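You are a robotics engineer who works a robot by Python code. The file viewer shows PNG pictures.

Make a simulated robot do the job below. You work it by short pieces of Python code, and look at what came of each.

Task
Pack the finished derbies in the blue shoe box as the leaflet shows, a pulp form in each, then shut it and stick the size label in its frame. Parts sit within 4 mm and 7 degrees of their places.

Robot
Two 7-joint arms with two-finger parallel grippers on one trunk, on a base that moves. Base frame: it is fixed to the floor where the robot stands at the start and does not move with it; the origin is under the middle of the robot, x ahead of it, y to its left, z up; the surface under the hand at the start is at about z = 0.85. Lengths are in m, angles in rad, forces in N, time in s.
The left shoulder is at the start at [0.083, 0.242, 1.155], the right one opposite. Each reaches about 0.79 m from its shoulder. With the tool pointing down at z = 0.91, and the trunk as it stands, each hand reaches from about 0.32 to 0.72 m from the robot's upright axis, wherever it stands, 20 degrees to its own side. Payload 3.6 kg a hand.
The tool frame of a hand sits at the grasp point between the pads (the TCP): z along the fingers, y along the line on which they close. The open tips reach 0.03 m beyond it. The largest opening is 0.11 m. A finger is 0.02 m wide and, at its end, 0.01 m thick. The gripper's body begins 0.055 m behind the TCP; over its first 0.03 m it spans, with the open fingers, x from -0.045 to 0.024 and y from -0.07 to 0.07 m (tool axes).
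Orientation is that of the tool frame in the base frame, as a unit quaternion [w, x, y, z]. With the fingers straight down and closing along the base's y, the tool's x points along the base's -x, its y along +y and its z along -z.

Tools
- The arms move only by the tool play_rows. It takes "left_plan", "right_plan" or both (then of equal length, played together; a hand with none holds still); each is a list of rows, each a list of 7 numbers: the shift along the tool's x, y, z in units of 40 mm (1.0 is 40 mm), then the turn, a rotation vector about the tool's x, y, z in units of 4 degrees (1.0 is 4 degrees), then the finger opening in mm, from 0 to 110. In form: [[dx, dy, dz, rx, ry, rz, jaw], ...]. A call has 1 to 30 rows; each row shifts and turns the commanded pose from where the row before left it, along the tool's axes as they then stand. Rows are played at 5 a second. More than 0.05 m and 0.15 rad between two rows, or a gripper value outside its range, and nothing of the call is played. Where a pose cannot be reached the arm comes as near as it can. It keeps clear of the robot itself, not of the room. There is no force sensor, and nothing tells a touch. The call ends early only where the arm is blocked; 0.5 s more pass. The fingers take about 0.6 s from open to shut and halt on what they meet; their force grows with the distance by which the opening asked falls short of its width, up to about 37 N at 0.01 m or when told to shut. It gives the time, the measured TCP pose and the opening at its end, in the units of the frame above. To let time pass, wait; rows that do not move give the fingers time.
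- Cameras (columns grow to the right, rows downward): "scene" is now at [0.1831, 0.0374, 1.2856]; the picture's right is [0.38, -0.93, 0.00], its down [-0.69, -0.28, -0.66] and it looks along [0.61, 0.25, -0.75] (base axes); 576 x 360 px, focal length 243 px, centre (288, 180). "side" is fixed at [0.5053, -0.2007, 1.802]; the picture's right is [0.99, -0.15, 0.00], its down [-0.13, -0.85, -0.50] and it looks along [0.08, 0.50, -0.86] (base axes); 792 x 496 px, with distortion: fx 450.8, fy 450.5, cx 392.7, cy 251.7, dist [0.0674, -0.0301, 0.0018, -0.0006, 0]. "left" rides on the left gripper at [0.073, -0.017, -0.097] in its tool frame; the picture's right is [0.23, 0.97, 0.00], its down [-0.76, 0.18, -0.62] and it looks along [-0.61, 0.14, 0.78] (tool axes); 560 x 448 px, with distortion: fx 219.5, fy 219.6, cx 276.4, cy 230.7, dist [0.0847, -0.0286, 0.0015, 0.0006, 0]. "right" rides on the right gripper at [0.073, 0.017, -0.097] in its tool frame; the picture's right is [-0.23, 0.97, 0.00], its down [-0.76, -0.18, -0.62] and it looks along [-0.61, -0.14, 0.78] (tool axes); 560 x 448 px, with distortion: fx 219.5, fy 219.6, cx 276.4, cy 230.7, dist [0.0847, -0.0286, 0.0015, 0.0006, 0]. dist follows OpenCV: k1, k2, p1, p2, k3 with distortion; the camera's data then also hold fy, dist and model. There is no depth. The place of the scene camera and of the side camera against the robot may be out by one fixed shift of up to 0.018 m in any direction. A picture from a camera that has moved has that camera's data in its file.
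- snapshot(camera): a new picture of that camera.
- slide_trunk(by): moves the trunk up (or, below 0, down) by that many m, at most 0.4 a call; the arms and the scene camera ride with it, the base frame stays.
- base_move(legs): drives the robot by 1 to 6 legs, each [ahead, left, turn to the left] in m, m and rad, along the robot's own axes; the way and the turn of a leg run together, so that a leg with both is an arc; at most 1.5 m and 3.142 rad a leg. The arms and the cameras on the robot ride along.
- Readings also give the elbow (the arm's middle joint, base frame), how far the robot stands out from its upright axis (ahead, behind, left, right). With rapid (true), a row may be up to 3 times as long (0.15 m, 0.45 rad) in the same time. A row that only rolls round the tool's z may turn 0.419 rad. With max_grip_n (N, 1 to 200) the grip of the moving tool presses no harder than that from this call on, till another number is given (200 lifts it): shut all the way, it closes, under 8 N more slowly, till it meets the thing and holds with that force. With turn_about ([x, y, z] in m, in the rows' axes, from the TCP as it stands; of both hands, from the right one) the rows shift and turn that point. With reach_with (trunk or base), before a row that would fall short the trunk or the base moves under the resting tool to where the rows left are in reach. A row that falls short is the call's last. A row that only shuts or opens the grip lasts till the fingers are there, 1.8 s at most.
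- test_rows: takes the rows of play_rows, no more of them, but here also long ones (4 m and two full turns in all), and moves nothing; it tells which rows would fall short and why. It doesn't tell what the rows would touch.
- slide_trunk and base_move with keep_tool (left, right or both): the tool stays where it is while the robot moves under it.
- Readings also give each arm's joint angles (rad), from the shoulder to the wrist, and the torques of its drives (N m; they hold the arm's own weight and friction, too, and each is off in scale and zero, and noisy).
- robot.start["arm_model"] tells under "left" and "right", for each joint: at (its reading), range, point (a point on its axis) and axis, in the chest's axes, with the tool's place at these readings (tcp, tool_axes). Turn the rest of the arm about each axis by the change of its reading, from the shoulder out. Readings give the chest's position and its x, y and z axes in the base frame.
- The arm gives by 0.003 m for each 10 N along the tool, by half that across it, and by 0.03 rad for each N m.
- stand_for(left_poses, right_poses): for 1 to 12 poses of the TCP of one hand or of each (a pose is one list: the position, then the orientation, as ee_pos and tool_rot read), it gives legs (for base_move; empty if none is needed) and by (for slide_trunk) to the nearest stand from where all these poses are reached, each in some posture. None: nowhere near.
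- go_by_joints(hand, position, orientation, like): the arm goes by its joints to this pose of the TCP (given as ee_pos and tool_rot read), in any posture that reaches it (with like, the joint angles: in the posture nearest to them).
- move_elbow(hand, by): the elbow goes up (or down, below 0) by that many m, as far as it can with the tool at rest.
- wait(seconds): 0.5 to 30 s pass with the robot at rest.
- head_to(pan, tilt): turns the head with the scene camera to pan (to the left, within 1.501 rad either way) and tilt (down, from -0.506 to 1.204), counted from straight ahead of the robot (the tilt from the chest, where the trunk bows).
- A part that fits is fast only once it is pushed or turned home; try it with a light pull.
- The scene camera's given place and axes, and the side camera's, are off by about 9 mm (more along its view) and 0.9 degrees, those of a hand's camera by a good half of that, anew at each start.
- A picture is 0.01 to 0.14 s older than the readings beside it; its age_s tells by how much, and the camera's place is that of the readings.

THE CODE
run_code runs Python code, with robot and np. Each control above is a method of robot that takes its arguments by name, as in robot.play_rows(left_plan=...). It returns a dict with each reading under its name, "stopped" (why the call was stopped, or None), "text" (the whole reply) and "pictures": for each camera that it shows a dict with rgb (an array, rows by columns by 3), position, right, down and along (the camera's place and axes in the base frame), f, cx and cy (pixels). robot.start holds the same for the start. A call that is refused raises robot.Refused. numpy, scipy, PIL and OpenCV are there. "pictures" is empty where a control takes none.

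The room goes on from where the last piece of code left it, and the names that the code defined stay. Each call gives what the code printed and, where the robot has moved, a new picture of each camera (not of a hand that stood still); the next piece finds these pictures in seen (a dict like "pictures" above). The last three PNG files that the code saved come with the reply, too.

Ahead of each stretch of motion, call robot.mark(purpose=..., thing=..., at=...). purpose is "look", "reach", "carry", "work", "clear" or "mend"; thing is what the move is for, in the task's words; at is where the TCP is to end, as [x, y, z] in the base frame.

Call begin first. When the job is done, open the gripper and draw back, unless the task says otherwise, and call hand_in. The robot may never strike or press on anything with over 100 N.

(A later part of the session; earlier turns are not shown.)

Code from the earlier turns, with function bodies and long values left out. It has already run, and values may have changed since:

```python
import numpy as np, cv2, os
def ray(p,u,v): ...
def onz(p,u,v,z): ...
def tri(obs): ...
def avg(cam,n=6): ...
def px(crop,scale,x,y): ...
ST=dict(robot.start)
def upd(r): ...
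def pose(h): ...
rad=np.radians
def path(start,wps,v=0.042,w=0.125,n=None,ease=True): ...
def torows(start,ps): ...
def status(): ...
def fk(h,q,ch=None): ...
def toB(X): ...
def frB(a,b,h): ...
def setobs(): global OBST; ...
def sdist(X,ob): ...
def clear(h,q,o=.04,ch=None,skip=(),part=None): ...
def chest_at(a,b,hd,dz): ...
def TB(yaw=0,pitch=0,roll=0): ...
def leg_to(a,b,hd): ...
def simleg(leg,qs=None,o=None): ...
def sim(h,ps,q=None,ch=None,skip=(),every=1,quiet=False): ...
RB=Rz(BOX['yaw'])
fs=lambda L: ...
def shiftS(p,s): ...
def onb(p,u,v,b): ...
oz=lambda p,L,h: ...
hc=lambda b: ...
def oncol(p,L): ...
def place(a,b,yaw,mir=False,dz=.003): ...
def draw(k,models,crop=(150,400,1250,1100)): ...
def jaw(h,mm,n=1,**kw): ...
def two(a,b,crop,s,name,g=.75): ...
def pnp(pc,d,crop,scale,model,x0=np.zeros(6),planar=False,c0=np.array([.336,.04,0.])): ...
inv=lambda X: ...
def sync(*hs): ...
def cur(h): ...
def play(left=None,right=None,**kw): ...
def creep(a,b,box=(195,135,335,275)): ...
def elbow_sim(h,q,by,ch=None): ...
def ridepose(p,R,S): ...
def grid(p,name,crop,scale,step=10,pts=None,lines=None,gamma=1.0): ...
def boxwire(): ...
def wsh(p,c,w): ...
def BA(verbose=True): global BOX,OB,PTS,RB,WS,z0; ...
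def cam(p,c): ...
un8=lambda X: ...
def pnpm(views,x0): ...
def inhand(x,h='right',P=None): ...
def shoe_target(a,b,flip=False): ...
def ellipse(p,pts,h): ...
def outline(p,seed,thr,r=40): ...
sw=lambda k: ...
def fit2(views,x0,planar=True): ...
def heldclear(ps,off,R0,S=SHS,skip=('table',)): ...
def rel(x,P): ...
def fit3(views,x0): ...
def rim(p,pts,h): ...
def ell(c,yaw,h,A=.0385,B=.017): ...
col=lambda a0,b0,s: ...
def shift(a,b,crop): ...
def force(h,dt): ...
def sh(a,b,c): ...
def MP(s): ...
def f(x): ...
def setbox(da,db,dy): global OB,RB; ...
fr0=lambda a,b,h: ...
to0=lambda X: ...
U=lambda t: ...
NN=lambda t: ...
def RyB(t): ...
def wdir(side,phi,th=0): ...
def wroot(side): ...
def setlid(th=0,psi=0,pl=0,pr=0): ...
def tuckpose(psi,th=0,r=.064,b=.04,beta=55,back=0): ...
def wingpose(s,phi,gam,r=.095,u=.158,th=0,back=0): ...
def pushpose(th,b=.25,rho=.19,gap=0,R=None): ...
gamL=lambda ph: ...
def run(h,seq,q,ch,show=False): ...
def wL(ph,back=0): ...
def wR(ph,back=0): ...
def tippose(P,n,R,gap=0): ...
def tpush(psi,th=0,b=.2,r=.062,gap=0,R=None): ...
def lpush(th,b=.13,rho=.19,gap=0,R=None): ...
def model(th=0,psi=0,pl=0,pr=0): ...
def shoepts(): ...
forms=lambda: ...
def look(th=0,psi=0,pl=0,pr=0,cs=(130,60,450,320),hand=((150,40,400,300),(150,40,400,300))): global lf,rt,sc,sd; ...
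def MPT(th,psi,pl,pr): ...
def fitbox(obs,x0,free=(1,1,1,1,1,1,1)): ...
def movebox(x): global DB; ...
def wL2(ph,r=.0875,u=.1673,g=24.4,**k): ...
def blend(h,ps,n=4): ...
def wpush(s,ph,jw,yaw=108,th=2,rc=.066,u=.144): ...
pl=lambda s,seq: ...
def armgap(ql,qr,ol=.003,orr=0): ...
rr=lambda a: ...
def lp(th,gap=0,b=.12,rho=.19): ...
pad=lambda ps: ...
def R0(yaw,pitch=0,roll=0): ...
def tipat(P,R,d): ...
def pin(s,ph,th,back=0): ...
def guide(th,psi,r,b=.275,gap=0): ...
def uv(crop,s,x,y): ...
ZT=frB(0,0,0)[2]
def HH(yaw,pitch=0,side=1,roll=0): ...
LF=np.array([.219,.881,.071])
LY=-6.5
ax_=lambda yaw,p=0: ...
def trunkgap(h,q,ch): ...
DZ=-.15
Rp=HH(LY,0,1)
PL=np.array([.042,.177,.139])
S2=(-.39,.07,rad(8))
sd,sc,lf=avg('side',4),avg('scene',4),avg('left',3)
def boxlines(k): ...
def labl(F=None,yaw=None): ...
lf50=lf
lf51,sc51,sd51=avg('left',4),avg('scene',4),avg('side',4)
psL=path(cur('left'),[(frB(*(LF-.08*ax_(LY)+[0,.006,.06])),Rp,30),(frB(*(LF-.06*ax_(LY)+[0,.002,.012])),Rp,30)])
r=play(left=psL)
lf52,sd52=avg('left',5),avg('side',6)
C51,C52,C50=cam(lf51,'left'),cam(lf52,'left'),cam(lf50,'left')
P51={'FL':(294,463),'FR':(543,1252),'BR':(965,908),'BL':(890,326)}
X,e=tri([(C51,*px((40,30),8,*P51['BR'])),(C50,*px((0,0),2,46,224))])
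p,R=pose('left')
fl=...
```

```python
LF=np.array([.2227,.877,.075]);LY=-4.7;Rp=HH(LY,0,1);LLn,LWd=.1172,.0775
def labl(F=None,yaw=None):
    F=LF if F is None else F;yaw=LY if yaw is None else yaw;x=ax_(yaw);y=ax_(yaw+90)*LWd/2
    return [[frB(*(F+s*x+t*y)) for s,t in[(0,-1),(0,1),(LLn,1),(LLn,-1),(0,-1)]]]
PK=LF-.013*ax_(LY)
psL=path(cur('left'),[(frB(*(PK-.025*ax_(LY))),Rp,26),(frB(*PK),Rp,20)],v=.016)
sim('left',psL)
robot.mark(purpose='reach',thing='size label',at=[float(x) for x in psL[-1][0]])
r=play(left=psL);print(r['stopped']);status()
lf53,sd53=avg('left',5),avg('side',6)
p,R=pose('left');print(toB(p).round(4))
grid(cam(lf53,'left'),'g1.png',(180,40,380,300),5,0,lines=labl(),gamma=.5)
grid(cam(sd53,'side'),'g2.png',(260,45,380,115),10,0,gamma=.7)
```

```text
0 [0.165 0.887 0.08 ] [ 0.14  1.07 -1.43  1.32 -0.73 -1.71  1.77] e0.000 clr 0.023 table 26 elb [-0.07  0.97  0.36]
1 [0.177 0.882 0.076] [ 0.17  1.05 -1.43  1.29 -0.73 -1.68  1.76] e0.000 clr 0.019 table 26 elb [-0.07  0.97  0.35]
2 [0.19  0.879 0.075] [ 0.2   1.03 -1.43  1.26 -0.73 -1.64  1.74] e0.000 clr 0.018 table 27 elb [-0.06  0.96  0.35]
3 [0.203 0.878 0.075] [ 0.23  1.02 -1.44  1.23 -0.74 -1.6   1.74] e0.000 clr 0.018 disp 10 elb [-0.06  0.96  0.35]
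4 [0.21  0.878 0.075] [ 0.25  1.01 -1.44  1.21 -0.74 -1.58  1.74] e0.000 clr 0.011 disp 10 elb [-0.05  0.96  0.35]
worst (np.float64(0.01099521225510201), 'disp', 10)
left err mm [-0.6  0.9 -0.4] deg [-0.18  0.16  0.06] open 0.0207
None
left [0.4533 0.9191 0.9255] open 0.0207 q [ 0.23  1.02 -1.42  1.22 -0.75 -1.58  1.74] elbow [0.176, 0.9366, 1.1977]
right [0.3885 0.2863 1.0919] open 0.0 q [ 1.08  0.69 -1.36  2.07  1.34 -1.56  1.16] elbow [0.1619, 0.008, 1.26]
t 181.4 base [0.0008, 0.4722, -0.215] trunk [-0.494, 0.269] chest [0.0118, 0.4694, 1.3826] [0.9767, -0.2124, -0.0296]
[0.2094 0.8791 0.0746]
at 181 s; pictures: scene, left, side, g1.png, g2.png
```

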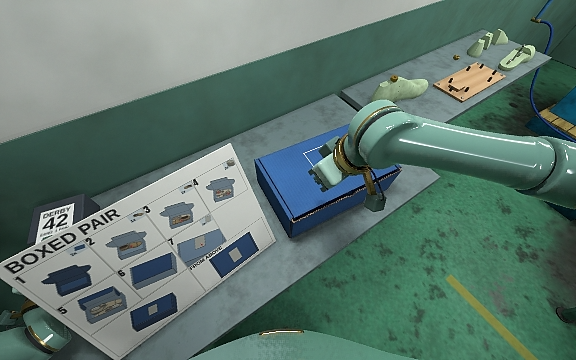

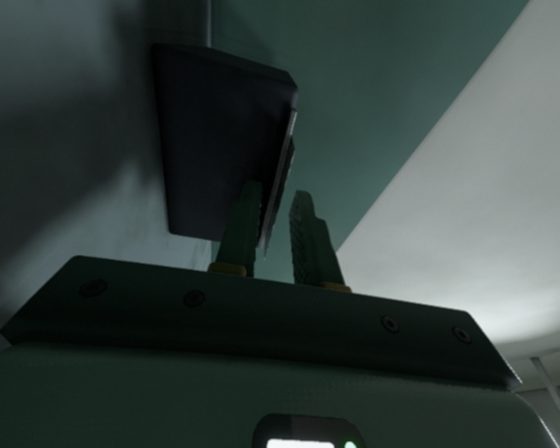

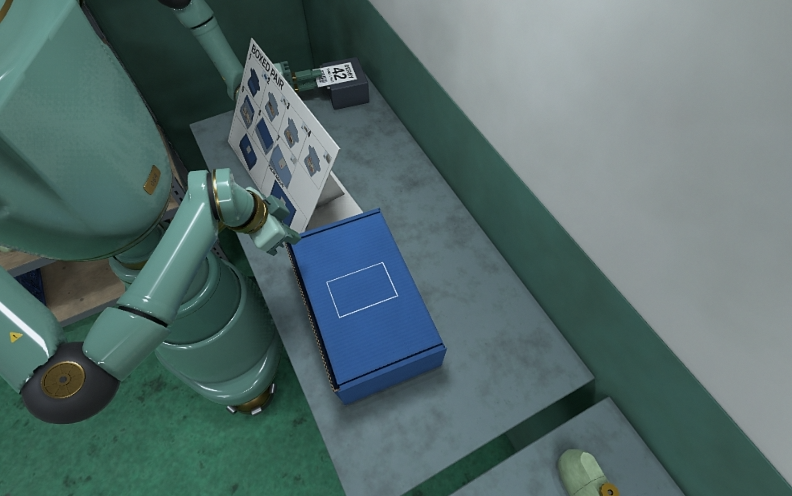

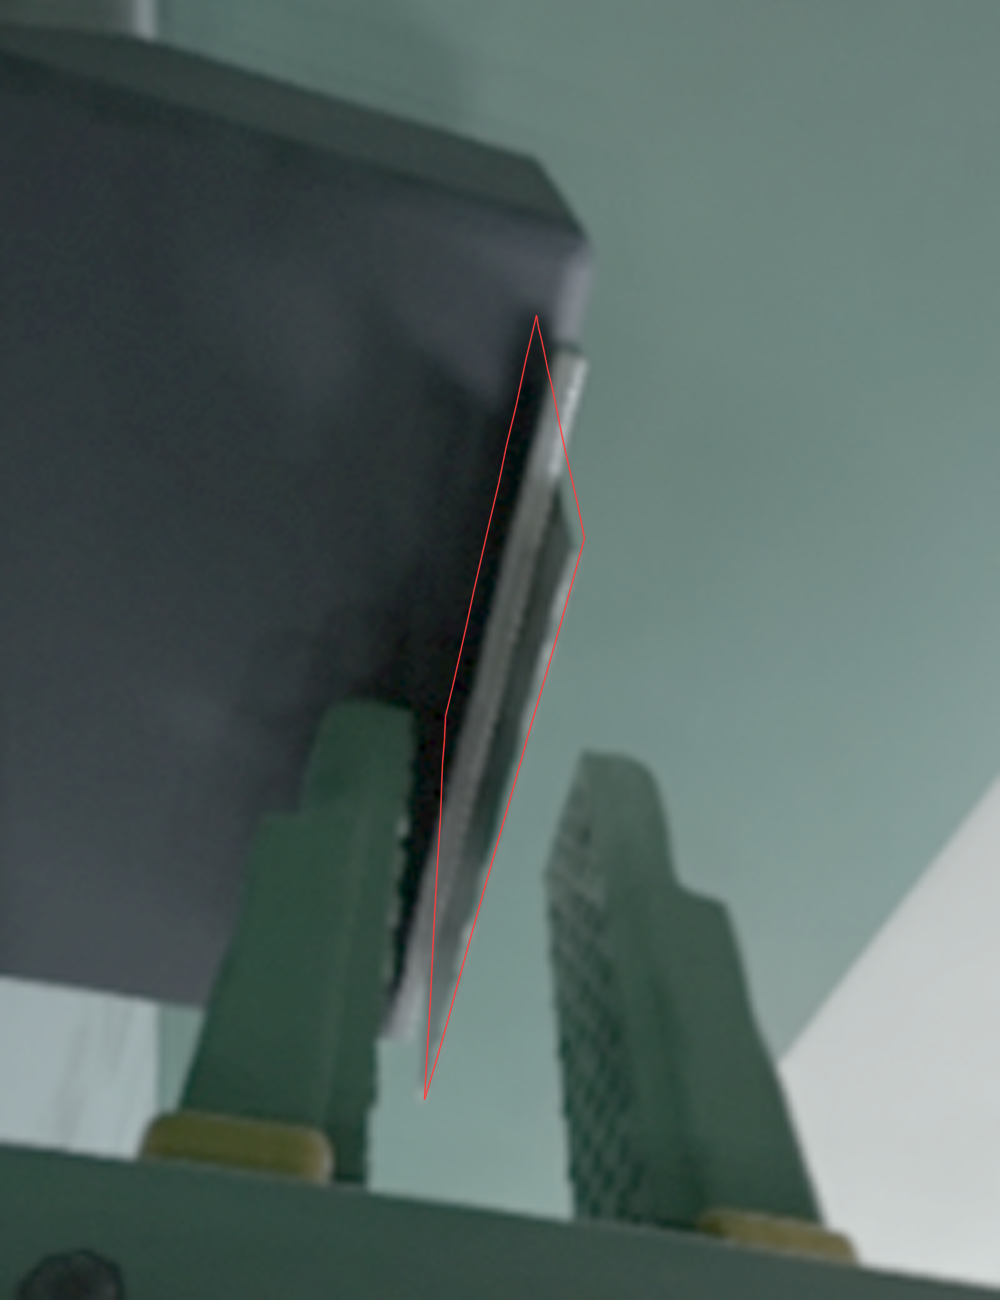

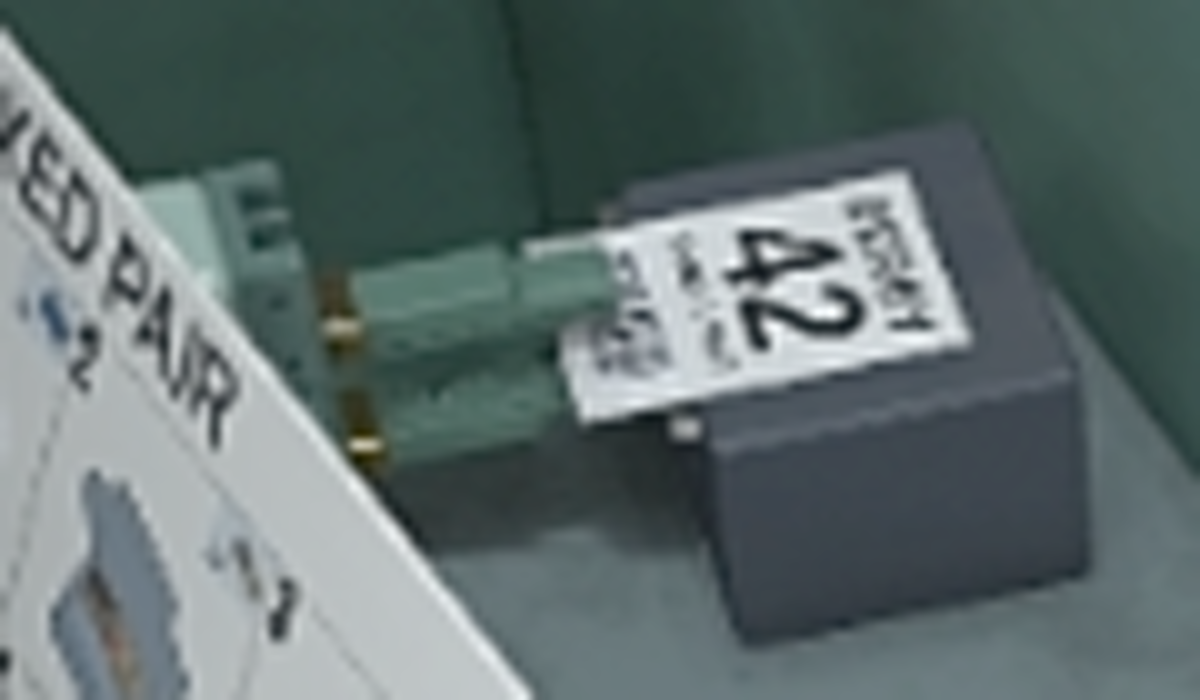

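```python
robot.mark(purpose='reach',thing='size label',at=[float(x) for x in frB(*PK)])
r=play(left=[(frB(*PK),Rp,0)]);print(r['stopped'],ST['left_opening'])
TL0=np.array(ST['left_joint torques'])
psL=path(cur('left'),[(frB(*(PK-.006*ax_(LY)+[0,0,.004])),Rp,0),(frB(*(PK-.022*ax_(LY)+[0,.002,.03])),Rp,0)],v=.009)
robot.mark(purpose='carry',thing='size label',at=[float(x) for x in psL[-1][0]])
r=play(left=psL);print(r['stopped']);status();print(force('left',np.array(ST['left_joint torques'])-TL0))
def heldl(p=None,R=None):
    if p is None: p,R=pose('left')
    return [[p+R@np.array([x*LWd/2-.001,0,.013+z*LLn]) for x,z in[(-1,0),(1,0),(1,1),(-1,1),(-1,0)]]]
lf54,sd54=avg('left',5),avg('side',6)
grid(cam(lf54,'left'),'g1.png',(130,20,380,300),4,0,lines=heldl(),gamma=.5)
grid(cam(sd54,'side'),'g2.png',(260,35,380,115),10,0,lines=heldl()+boxlines('disp'),gamma=.7)
```

```text
left err mm [-1.1  1.2 -1.5] deg [-0.18  0.16  0.06] open 0.0001
None 0.0001
left err mm [ 0.   2.1 -0.8] deg [-0.3   0.15  0.17] open 0.0001
None
left [0.4317 0.9191 0.9551] open 0.0001 q [ 0.17  1.14 -1.4   1.43 -0.71 -1.65  1.69] elbow [0.1674, 0.9612, 1.2246]
right [0.3886 0.2863 1.0919] open 0.0 q [ 1.08  0.69 -1.36  2.07  1.34 -1.56  1.16] elbow [0.1619, 0.008, 1.26]
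t 183.8 base [0.0008, 0.4722, -0.215] trunk [-0.494, 0.269] chest [0.0118, 0.4694, 1.3826] [0.9767, -0.2124, -0.0296]
[-2.9  0.4  2.3]
at 184 s; pictures: scene, left, side, g1.png, g2.png
```

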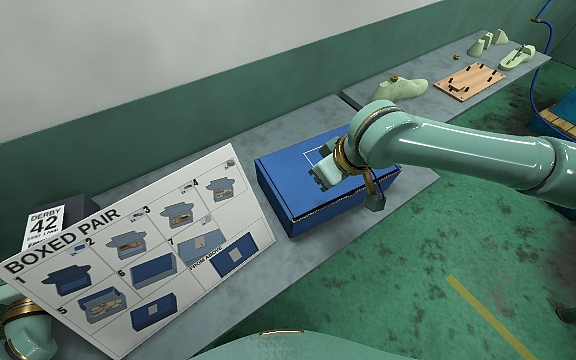

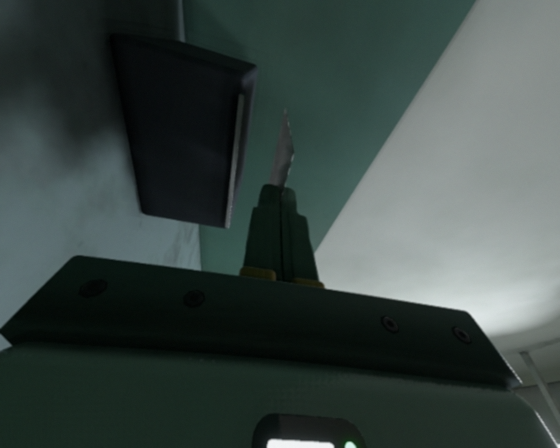

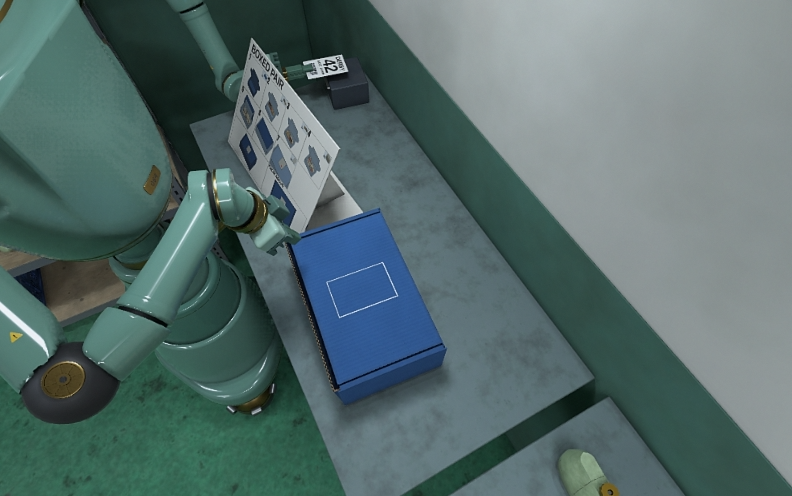

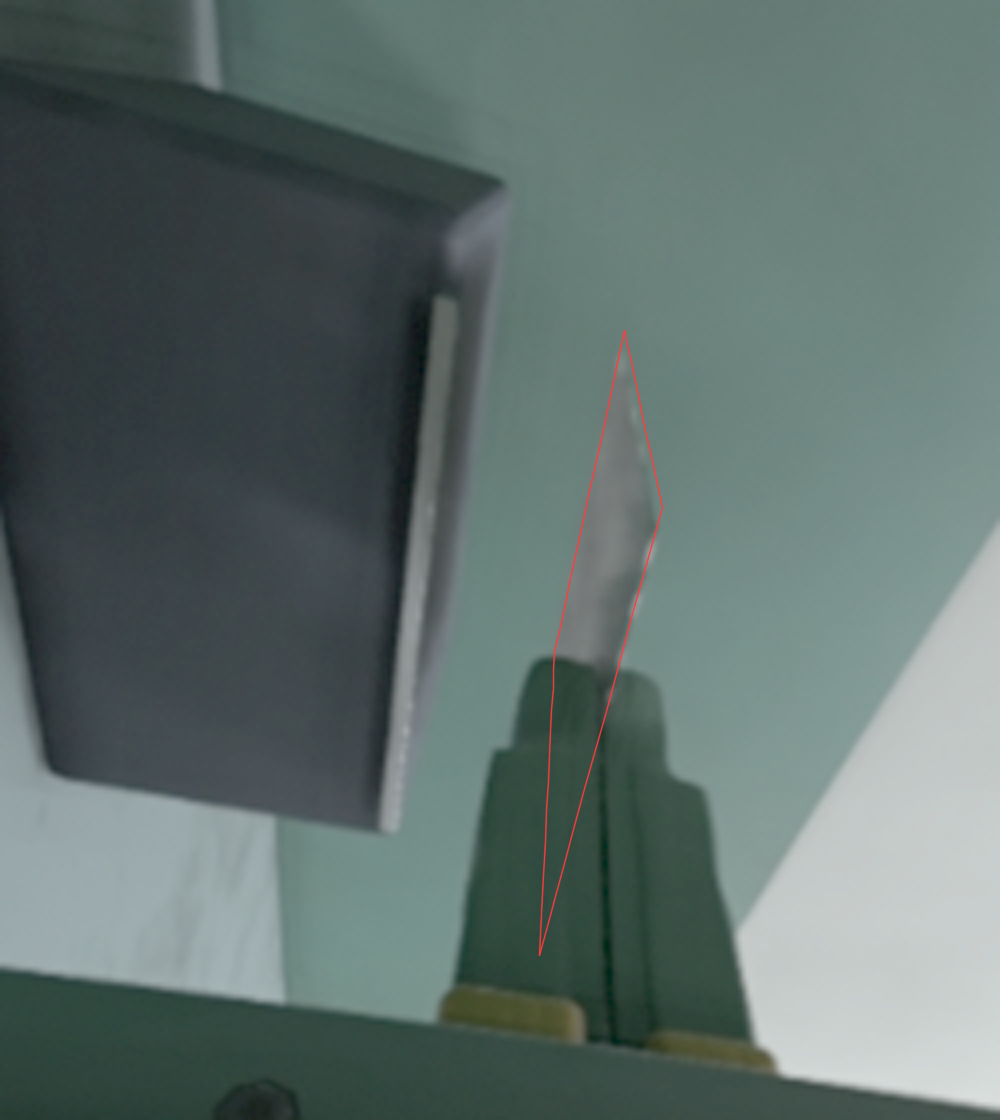

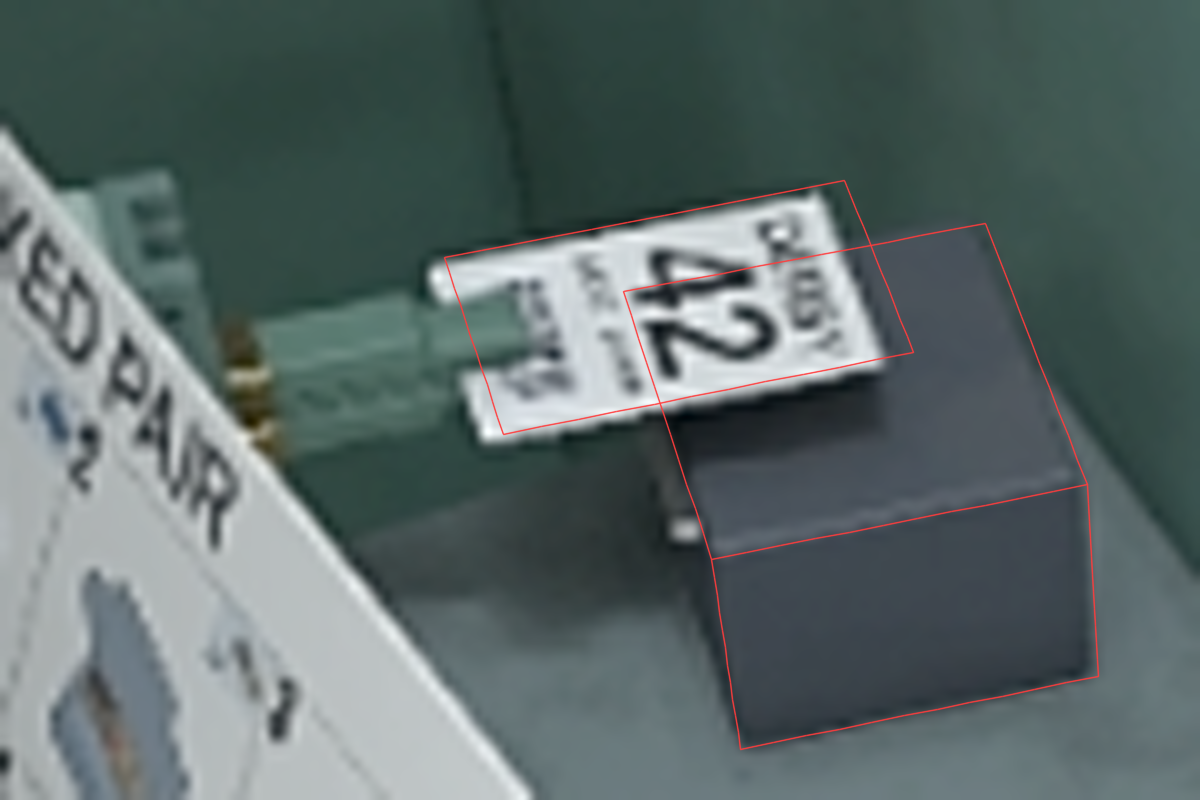

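```python
ALP=11;Rlay=HH(.5,ALP,1)
hov=np.array([.045,.19,.355])
pl_,Rl1=ridepose(frB(*hov),Rlay,S2);print(toB(pl_).round(3))
psL=path(cur('left'),[(frB(.19,.888,.22),Rp,0),(frB(.19,.868,.33),HH(-6,3),0),(frB(.18,.76,.362),HH(-12,7),0),(pl_,Rl1,0)])
print(len(psL));q1=sim('left',psL,every=2)
print(robot.test_rows(left_plan=torows(cur('left'),psL))['text'][:400])
def labclear(p,R):
    C=toB(np.array([p+R@np.array([x*LWd/2,0,.013+z*LLn]) for x in(-1,0,1) for z in np.linspace(0,1,6)]))
    d={k:sdist(C,ob).min() for k,ob in OBST.items()};k=min(d,key=d.get);return round(float(d[k]),3),k
print([labclear(p,R) for p,R,j in psL[::2]])
leg=leg_to(*S2);print(leg);simleg(leg,{'left':q1})
ch2=chest_at(*S2,0)
print(run('left',[('ab',frB(*(PL+[0,0,.06])),Rlay),('pl',frB(*PL),Rlay),('out',frB(*(PL+[-.04,0,.006])),Rlay)],q1,ch2,True))
Rr=TB(45,25)
print(run('right',[(str(a),tipat(frB(a,b,.116),Rr,np.array([0,0,-1.])),Rr) for a,b in[(.16,.177),(.16,.2),(.06,.2),(.06,.15)]],np.array(ST['right_joint angles']),ch2,True))
```

```text
[0.099 0.406 0.355]
18
0 [0.188 0.885 0.126] [ 0.18  1.2  -1.39  1.51 -0.69 -1.65  1.66] e0.000 clr 0.025 leaf 80 elb [-0.06  0.99  0.39]
2 [0.19  0.888 0.209] [ 0.19  1.45 -1.36  1.84 -0.62 -1.66  1.57] e0.000 clr 0.030 leaf 80 elb [-0.06  1.02  0.47]
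4 [0.19  0.881 0.291] [ 0.23  1.7  -1.32  2.12 -0.55 -1.58  1.48] e0.000 clr 0.019 leaf 53 elb [-0.06  1.03  0.55]
6 [0.188 0.832 0.35 ] [ 0.27  1.84 -1.2   2.36 -0.44 -1.45  1.27] e0.000 clr 0.035 leaf 25 elb [-0.07  1.03  0.59]
8 [0.178 0.751 0.362] [ 0.32  1.68 -1.06  2.48 -0.26 -1.43  0.93] e0.005 clr 0.044 leaf 24 elb [-0.06  1.03  0.54]
9 [0.169 0.71  0.362] [ 0.42  1.53 -1.11  2.48 -0.23 -1.44  0.78] e0.014 clr 0.037 leaf 24 elb [-0.04  1.02  0.5 ]
10 [0.159 0.669 0.362] [ 0.56  1.38 -1.21  2.48 -0.17 -1.49  0.66] e0.019 clr 0.033 leaf 26 elb [-0.03  1.    0.46]
11 [0.15  0.629 0.362] [ 0.71  1.24 -1.33  2.48 -0.09 -1.59  0.59] e0.019 clr 0.036 leaf 26 elb [-0.    0.97  0.44]
12 [0.141 0.588 0.361] [ 0.81  1.1  -1.42  2.48  0.   -1.7   0.56] e0.015 clr 0.048 leaf 26 elb [0.02 0.94 0.42]
13 [0.132 0.548 0.36 ] [ 0.86  0.97 -1.44  2.48  0.09 -1.8   0.52] e0.005 clr 0.066 leaf 26 elb [0.04 0.9  0.4 ]
14 [0.122 0.508 0.359] [ 0.88  0.83 -1.43  2.44  0.15 -1.85  0.48] e0.000 clr 0.065 leaf 69 elb [0.05 0.87 0.38]
16 [0.103 0.427 0.356] [ 0.92  0.58 -1.44  2.29  0.2  -1.88  0.42] e0.000 clr 0.039 leaf 69 elb [0.06 0.79 0.36]
17 [0.099 0.406 0.355] [ 0.93  0.52 -1.45  2.24  0.2  -1.87  0.41] e0.000 clr 0.038 leaf 69 elb [0.06 0.77 0.36]
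worst (np.float64(0.019287843002668975), 'leaf', 53)
left hand would fall short: row 10, 11, 12, 13 (row 10: joint 4 at its end (1 is at the shoulder); short by 0.03 m and 0.035 rad; another posture of the arm reaches the last pose; with reach_with the robot looks for a place from which the rows are in reach)
[(0.057, 'disp'), (0.076, 'wall'), (0.076, 'wall'), (0.083, 'wall'), (0.103, 'wall'), (0.1, 'leaf'), (0.09, 'leaf'), (0.079, 'leaf'), (0.078, 'leaf')]
[0.012663387631122772, -0.4841282602344843, 0.5787295259134666]
[-0.331  0.543] [(0.038, 'leaf'), (0.097, 'lid')]
[-0.347  0.506] [(0.051, 'leaf'), (0.097, 'lid')]
[-0.36   0.468] [(0.07, 'leaf'), (0.097, 'lid')]
[-0.372  0.43 ] [(0.091, 'leaf'), (0.097, 'lid')]
[-0.381  0.39 ] [(0.114, 'leaf'), (0.097, 'lid')]
[-0.389  0.351] [(0.137, 'leaf'), (0.097, 'lid')]
[-0.395  0.311] [(0.153, 'leaf'), (0.097, 'lid')]
[-0.399  0.271] [(0.168, 'leaf'), (0.097, 'lid')]
[-0.401  0.231] [(0.183, 'leaf'), (0.097, 'lid')]
[-0.401  0.19 ] [(0.198, 'leaf'), (0.097, 'lid')]
[-0.399  0.15 ] [(0.2, 'lid'), (0.097, 'lid')]
[-0.396  0.11 ] [(0.2, 'lid'), (0.097, 'lid')]
[-0.39  0.07] [(0.2, 'lid'), (0.097, 'lid')]
ab [0.042 0.177 0.199] [ 0.79  0.44 -1.7   1.84 -0.2  -1.65  0.67] e0.000 clr 0.052 ('wF', 24) elb [-0.21  0.45  0.32]
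pl [0.042 0.177 0.139] [ 0.74  0.38 -1.76  1.62 -0.31 -1.57  0.8 ] e0.000 clr 0.013 ('wF', 3) elb [-0.22  0.43  0.3 ]
out [0.002 0.177 0.145] [ 0.67  0.42 -1.76  1.75 -0.33 -1.68  0.79] e0.000 clr 0.014 ('wF', 6) elb [-0.24  0.44  0.29]
(array([ 0.6745,  0.4225, -1.7634,  1.7479, -0.329 , -1.6755,  0.7888]), np.float64(0.0), np.float64(0.31), (0.013, 'wF'))
0.16 [0.15  0.182 0.147] [ 1.06  0.05 -1.37  1.02  1.2  -1.19  0.69] e0.000 clr 0.043 ('wB', 10) elb [-0.06 -0.12  0.38]
0.16 [0.15  0.205 0.147] [ 1.07 -0.03 -1.37  0.91  1.2  -1.17  0.66] e0.000 clr 0.043 ('wB', 10) elb [-0.06 -0.09  0.38]
0.06 [0.05  0.205 0.147] [ 0.98  0.1  -1.45  1.41  1.07 -1.39  1.1 ] e0.000 clr 0.042 ('wF', 23) elb [-0.07 -0.13  0.35]
0.06 [0.05  0.155 0.147] [ 0.96  0.26 -1.45  1.58  1.08 -1.39  1.1 ] e0.000 clr 0.042 ('wF', 23) elb [-0.07 -0.18  0.35]
(array([ 0.9645,  0.2622, -1.4468,  1.5759,  1.0764, -1.3933,  1.1044]), np.float64(0.0001), np.float64(0.37), (0.042, 'wF'))
at 184 s; pictures: scene, side
```

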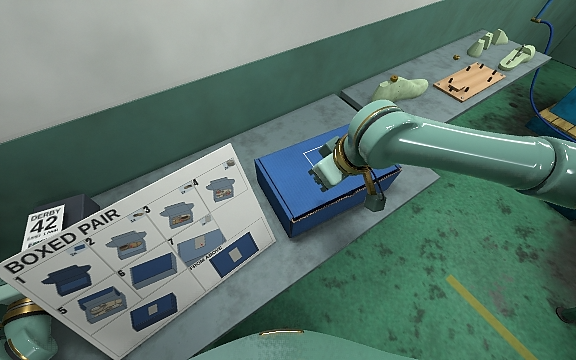

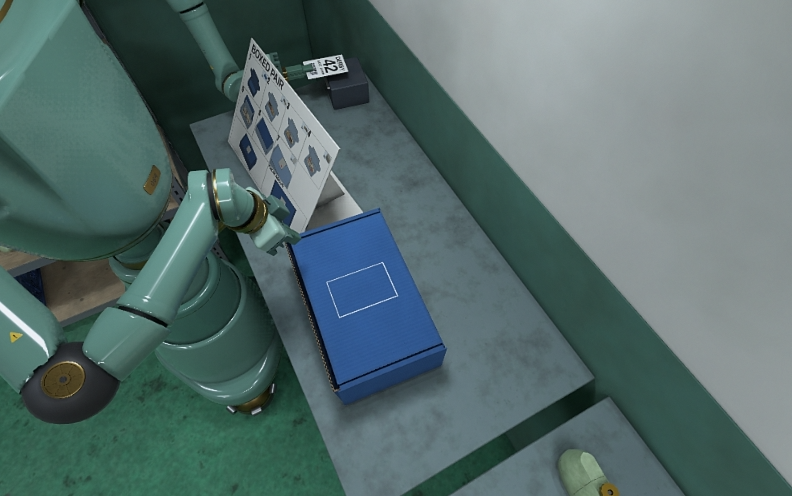

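```python
psL=path(cur('left'),[(frB(.195,.892,.22),Rp,0),(frB(.205,.888,.355),HH(-6,4),0)])
print(len(psL));q1=sim('left',psL,every=2)
print(robot.test_rows(left_plan=torows(cur('left'),psL))['text'][:400],[labclear(p,R) for p,R,j in psL[::2]])
simleg(leg,{'left':q1})
x,X,_,_=fk('left',q1,ch2);print(toB(x).round(3))
ps2=path((x,X,0),[(frB(-.055,.42,.24),HH(5,9),0),(frB(.02,.22,.2),Rlay,0),(frB(.042,.177,.175),Rlay,0)])
q2=sim('left',ps2,q1,ch2,every=2);print([labclear(p,R) for p,R,j in ps2])
```

```text
7
0 [0.189 0.885 0.126] [ 0.18  1.2  -1.39  1.51 -0.69 -1.65  1.66] e0.000 clr 0.025 leaf 80 elb [-0.06  0.99  0.39]
2 [0.194 0.892 0.209] [ 0.19  1.45 -1.36  1.82 -0.63 -1.64  1.58] e0.000 clr 0.032 leaf 80 elb [-0.06  1.02  0.47]
4 [0.2   0.891 0.292] [ 0.24  1.72 -1.32  2.09 -0.57 -1.53  1.49] e0.000 clr 0.033 leaf 53 elb [-0.07  1.03  0.55]
6 [0.205 0.888 0.355] [ 0.27  1.92 -1.25  2.24 -0.52 -1.39  1.45] e0.000 clr 0.067 leaf 25 elb [-0.08  1.03  0.61]
worst (np.float64(0.025087491239536568), 'leaf', 80)
every row is in reach [(0.057, 'disp'), (0.071, 'wall'), (0.066, 'wall'), (0.061, 'wall')]
[-0.331  0.543] [(0.067, 'leaf'), (0.097, 'lid')]
[-0.347  0.506] [(0.048, 'leaf'), (0.097, 'lid')]
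[-0.36   0.468] [(0.039, 'leaf'), (0.097, 'lid')]
[-0.372  0.43 ] [(0.038, 'shelf'), (0.097, 'lid')]
[-0.381  0.39 ] [(0.022, 'shelf'), (0.097, 'lid')]
[-0.389  0.351] [(0.034, 'shelf'), (0.097, 'lid')]
[-0.395  0.311] [(0.064, 'shelf'), (0.097, 'lid')]
[-0.399  0.271] [(0.096, 'shelf'), (0.097, 'lid')]
[-0.401  0.231] [(0.121, 'leaf'), (0.097, 'lid')]
[-0.401  0.19 ] [(0.146, 'leaf'), (0.097, 'lid')]
[-0.399  0.15 ] [(0.17, 'leaf'), (0.097, 'lid')]
[-0.396  0.11 ] [(0.195, 'leaf'), (0.097, 'lid')]
[-0.39  0.07] [(0.218, 'leaf'), (0.097, 'lid')]
[-0.129  0.651  0.355]
0 [-0.124  0.634  0.344] [ 0.26  1.88 -1.24  2.25 -0.53 -1.41  1.41] e0.000 clr 0.211 leaf 10 elb [-0.44  0.61  0.6 ]
2 [-0.103  0.565  0.302] [ 0.22  1.68 -1.21  2.28 -0.58 -1.41  1.22] e0.000 clr 0.184 leaf 10 elb [-0.43  0.62  0.54]
4 [-0.08   0.494  0.266] [ 0.22  1.47 -1.2   2.27 -0.63 -1.34  0.99] e0.000 clr 0.159 leaf 10 elb [-0.41  0.62  0.47]
6 [-0.055  0.419  0.24 ] [ 0.28  1.25 -1.22  2.24 -0.64 -1.25  0.76] e0.000 clr 0.128 wF 10 elb [-0.39  0.6   0.41]
8 [-0.028  0.342  0.224] [ 0.34  0.98 -1.25  2.19 -0.55 -1.3   0.54] e0.000 clr 0.095 lid 10 elb [-0.36  0.56  0.35]
10 [0.001 0.264 0.212] [ 0.4   0.72 -1.29  2.07 -0.48 -1.35  0.4 ] e0.000 clr 0.081 lid 10 elb [-0.32  0.51  0.3 ]
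12 [0.034 0.193 0.186] [ 0.45  0.47 -1.33  1.84 -0.49 -1.35  0.37] e0.000 clr 0.047 wF 24 elb [-0.29  0.44  0.27]
13 [0.042 0.177 0.175] [ 0.46  0.4  -1.34  1.76 -0.51 -1.34  0.39] e0.000 clr 0.033 wF 24 elb [-0.28  0.43  0.26]
worst (np.float64(0.03316962249475106), 'wF', 24)
[(0.119, 'leaf'), (0.105, 'leaf'), (0.092, 'leaf'), (0.079, 'leaf'), (0.068, 'leaf'), (0.055, 'leaf'), (0.042, 'leaf'), (0.032, 'leaf'), (0.027, 'leaf'), (0.059, 'leaf'), (0.072, 'lid'), (0.062, 'lid'), (0.045, 'lid'), (0.034, 'lid')]
at 184 s; pictures: scene, side
```

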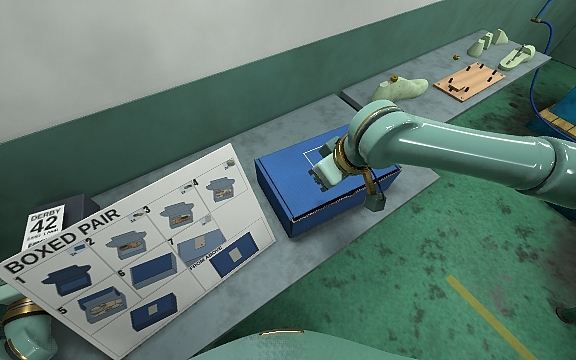

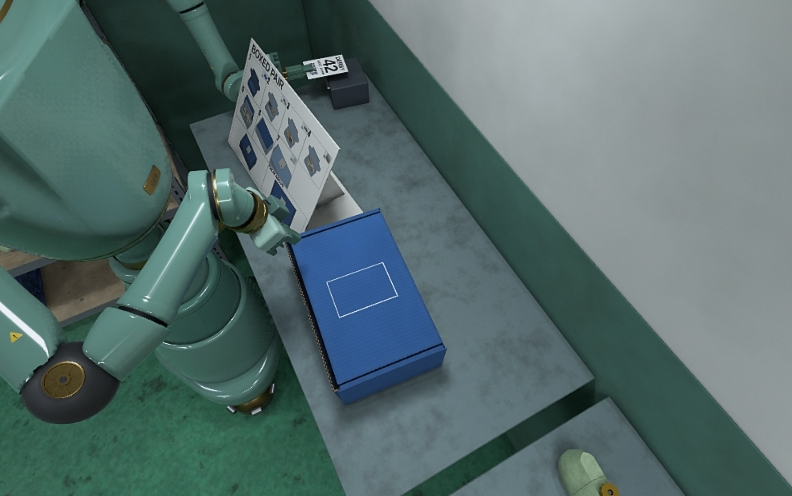

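```python
def legs_via(stands):
    sv=ST['robot x, y, heading'];out=[]
    for S in stands:
        out.append(leg_to(*S));T=frB(S[0],S[1],0);ST['robot x, y, heading']=[T[0],T[1],BOX['yaw']+S[2]]
    ST['robot x, y, heading']=sv;return out
mid=(-.35,.34,rad(-20))
def chk(q):
    b0=toB([*ST['robot x, y, heading'][:2],0]);A=np.array([b0[0],b0[1],ST['robot x, y, heading'][2]-BOX['yaw']]);o=[]
    for P,Q in((A,np.array(mid)),(np.array(mid),np.array(S2))):
        for s in np.linspace(0,1,7):
            ch=chest_at(*(P+(Q-P)*s),0);c=clear('left',q,0,ch);o.append((round(float(c[0]),3),c[1]))
    return o
print(chk(q1))
robot.mark(purpose='carry',thing='size label',at=[float(x) for x in frB(*PL)])
r=play(left=psL);print(r['stopped']);status()
o=chk(ST['left_joint angles']);print(o)
if not r['stopped'] and min(o)[0]>.025:
    r=robot.base_move(legs=legs_via([mid,S2]));upd(r);print(r['stopped']);sync('left');sync('right');status()
    print('base',toB([*ST['robot x, y, heading'][:2],0]).round(3),np.degrees(ST['robot x, y, heading'][2]-BOX['yaw']),toB(pose('left')[0]).round(3),toB(pose('right')[0]).round(3))
def framel(h=.115): return [[frB(*x,h) for x in[(.048,.1342),(.048,.2196),(.172,.2214),(.172,.1358),(.048,.1342)]]]
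sd,sc,lf,rt=avg('side',4),avg('scene',4),avg('left',3),avg('right',3)
M=model(90,90,90,90)[:3]+framel()+heldl()
grid(cam(rt,'right'),'g1.png',(0,0,560,300),3,0,lines=M,gamma=.7)
grid(cam(sc,'scene'),'g2.png',(100,100,450,330),4,0,lines=M,gamma=.7)
grid(cam(sd,'side'),'g3.png',(150,20,480,420),3,0,lines=M,gamma=.7)
```

```text
[(0.067, 'leaf'), (0.049, 'leaf'), (0.039, 'leaf'), (0.036, 'leaf'), (0.035, 'leaf'), (0.034, 'leaf'), (0.036, 'leaf'), (0.036, 'leaf'), (0.06, 'leaf'), (0.074, 'leaf'), (0.089, 'leaf'), (0.124, 'leaf'), (0.169, 'leaf'), (0.218, 'leaf')]
left err mm [-0.2  0.2 -0.8] deg [ 0.11  0.14 -0.31] open 0.0001
None
left [0.4469 0.927  1.2051] open 0.0001 q [ 0.28  1.93 -1.26  2.24 -0.53 -1.38  1.45] elbow [0.1341, 0.9941, 1.4639]
right [0.3885 0.2863 1.0918] open 0.0 q [ 1.08  0.69 -1.36  2.07  1.34 -1.56  1.17] elbow [0.1652, 0.0049, 1.255]
t 185.7 base [0.0007, 0.4722, -0.215] trunk [-0.494, 0.269] chest [0.0118, 0.4697, 1.3805] [0.9767, -0.2124, -0.0298]
[(0.068, 'leaf'), (0.049, 'leaf'), (0.038, 'leaf'), (0.035, 'leaf'), (0.034, 'leaf'), (0.033, 'leaf'), (0.036, 'leaf'), (0.036, 'leaf'), (0.059, 'leaf'), (0.073, 'leaf'), (0.089, 'leaf'), (0.124, 'leaf'), (0.169, 'leaf'), (0.218, 'leaf')]
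None
left [0.1747 0.6211 1.2058] open 0.0001 q [ 0.28  1.93 -1.26  2.24 -0.53 -1.38  1.45] elbow [-0.1273, 0.514, 1.4639]
right [0.4736 0.0528 1.0922] open 0.0 q [ 1.08  0.69 -1.36  2.07  1.34 -1.56  1.17] elbow [0.4384, -0.3031, 1.2566]
t 189.5 base [0.0484, -0.0075, 0.362] trunk [-0.495, 0.269] chest [0.0582, 0.0005, 1.3811] [0.9349, 0.3537, -0.0298]
base [-0.391  0.066 -0.851] 7.900905464599852 [-0.128  0.65   0.355] [0.037 0.03  0.241]
at 189 s; pictures: scene, right, left, side, g1.png, g2.png, g3.png
```

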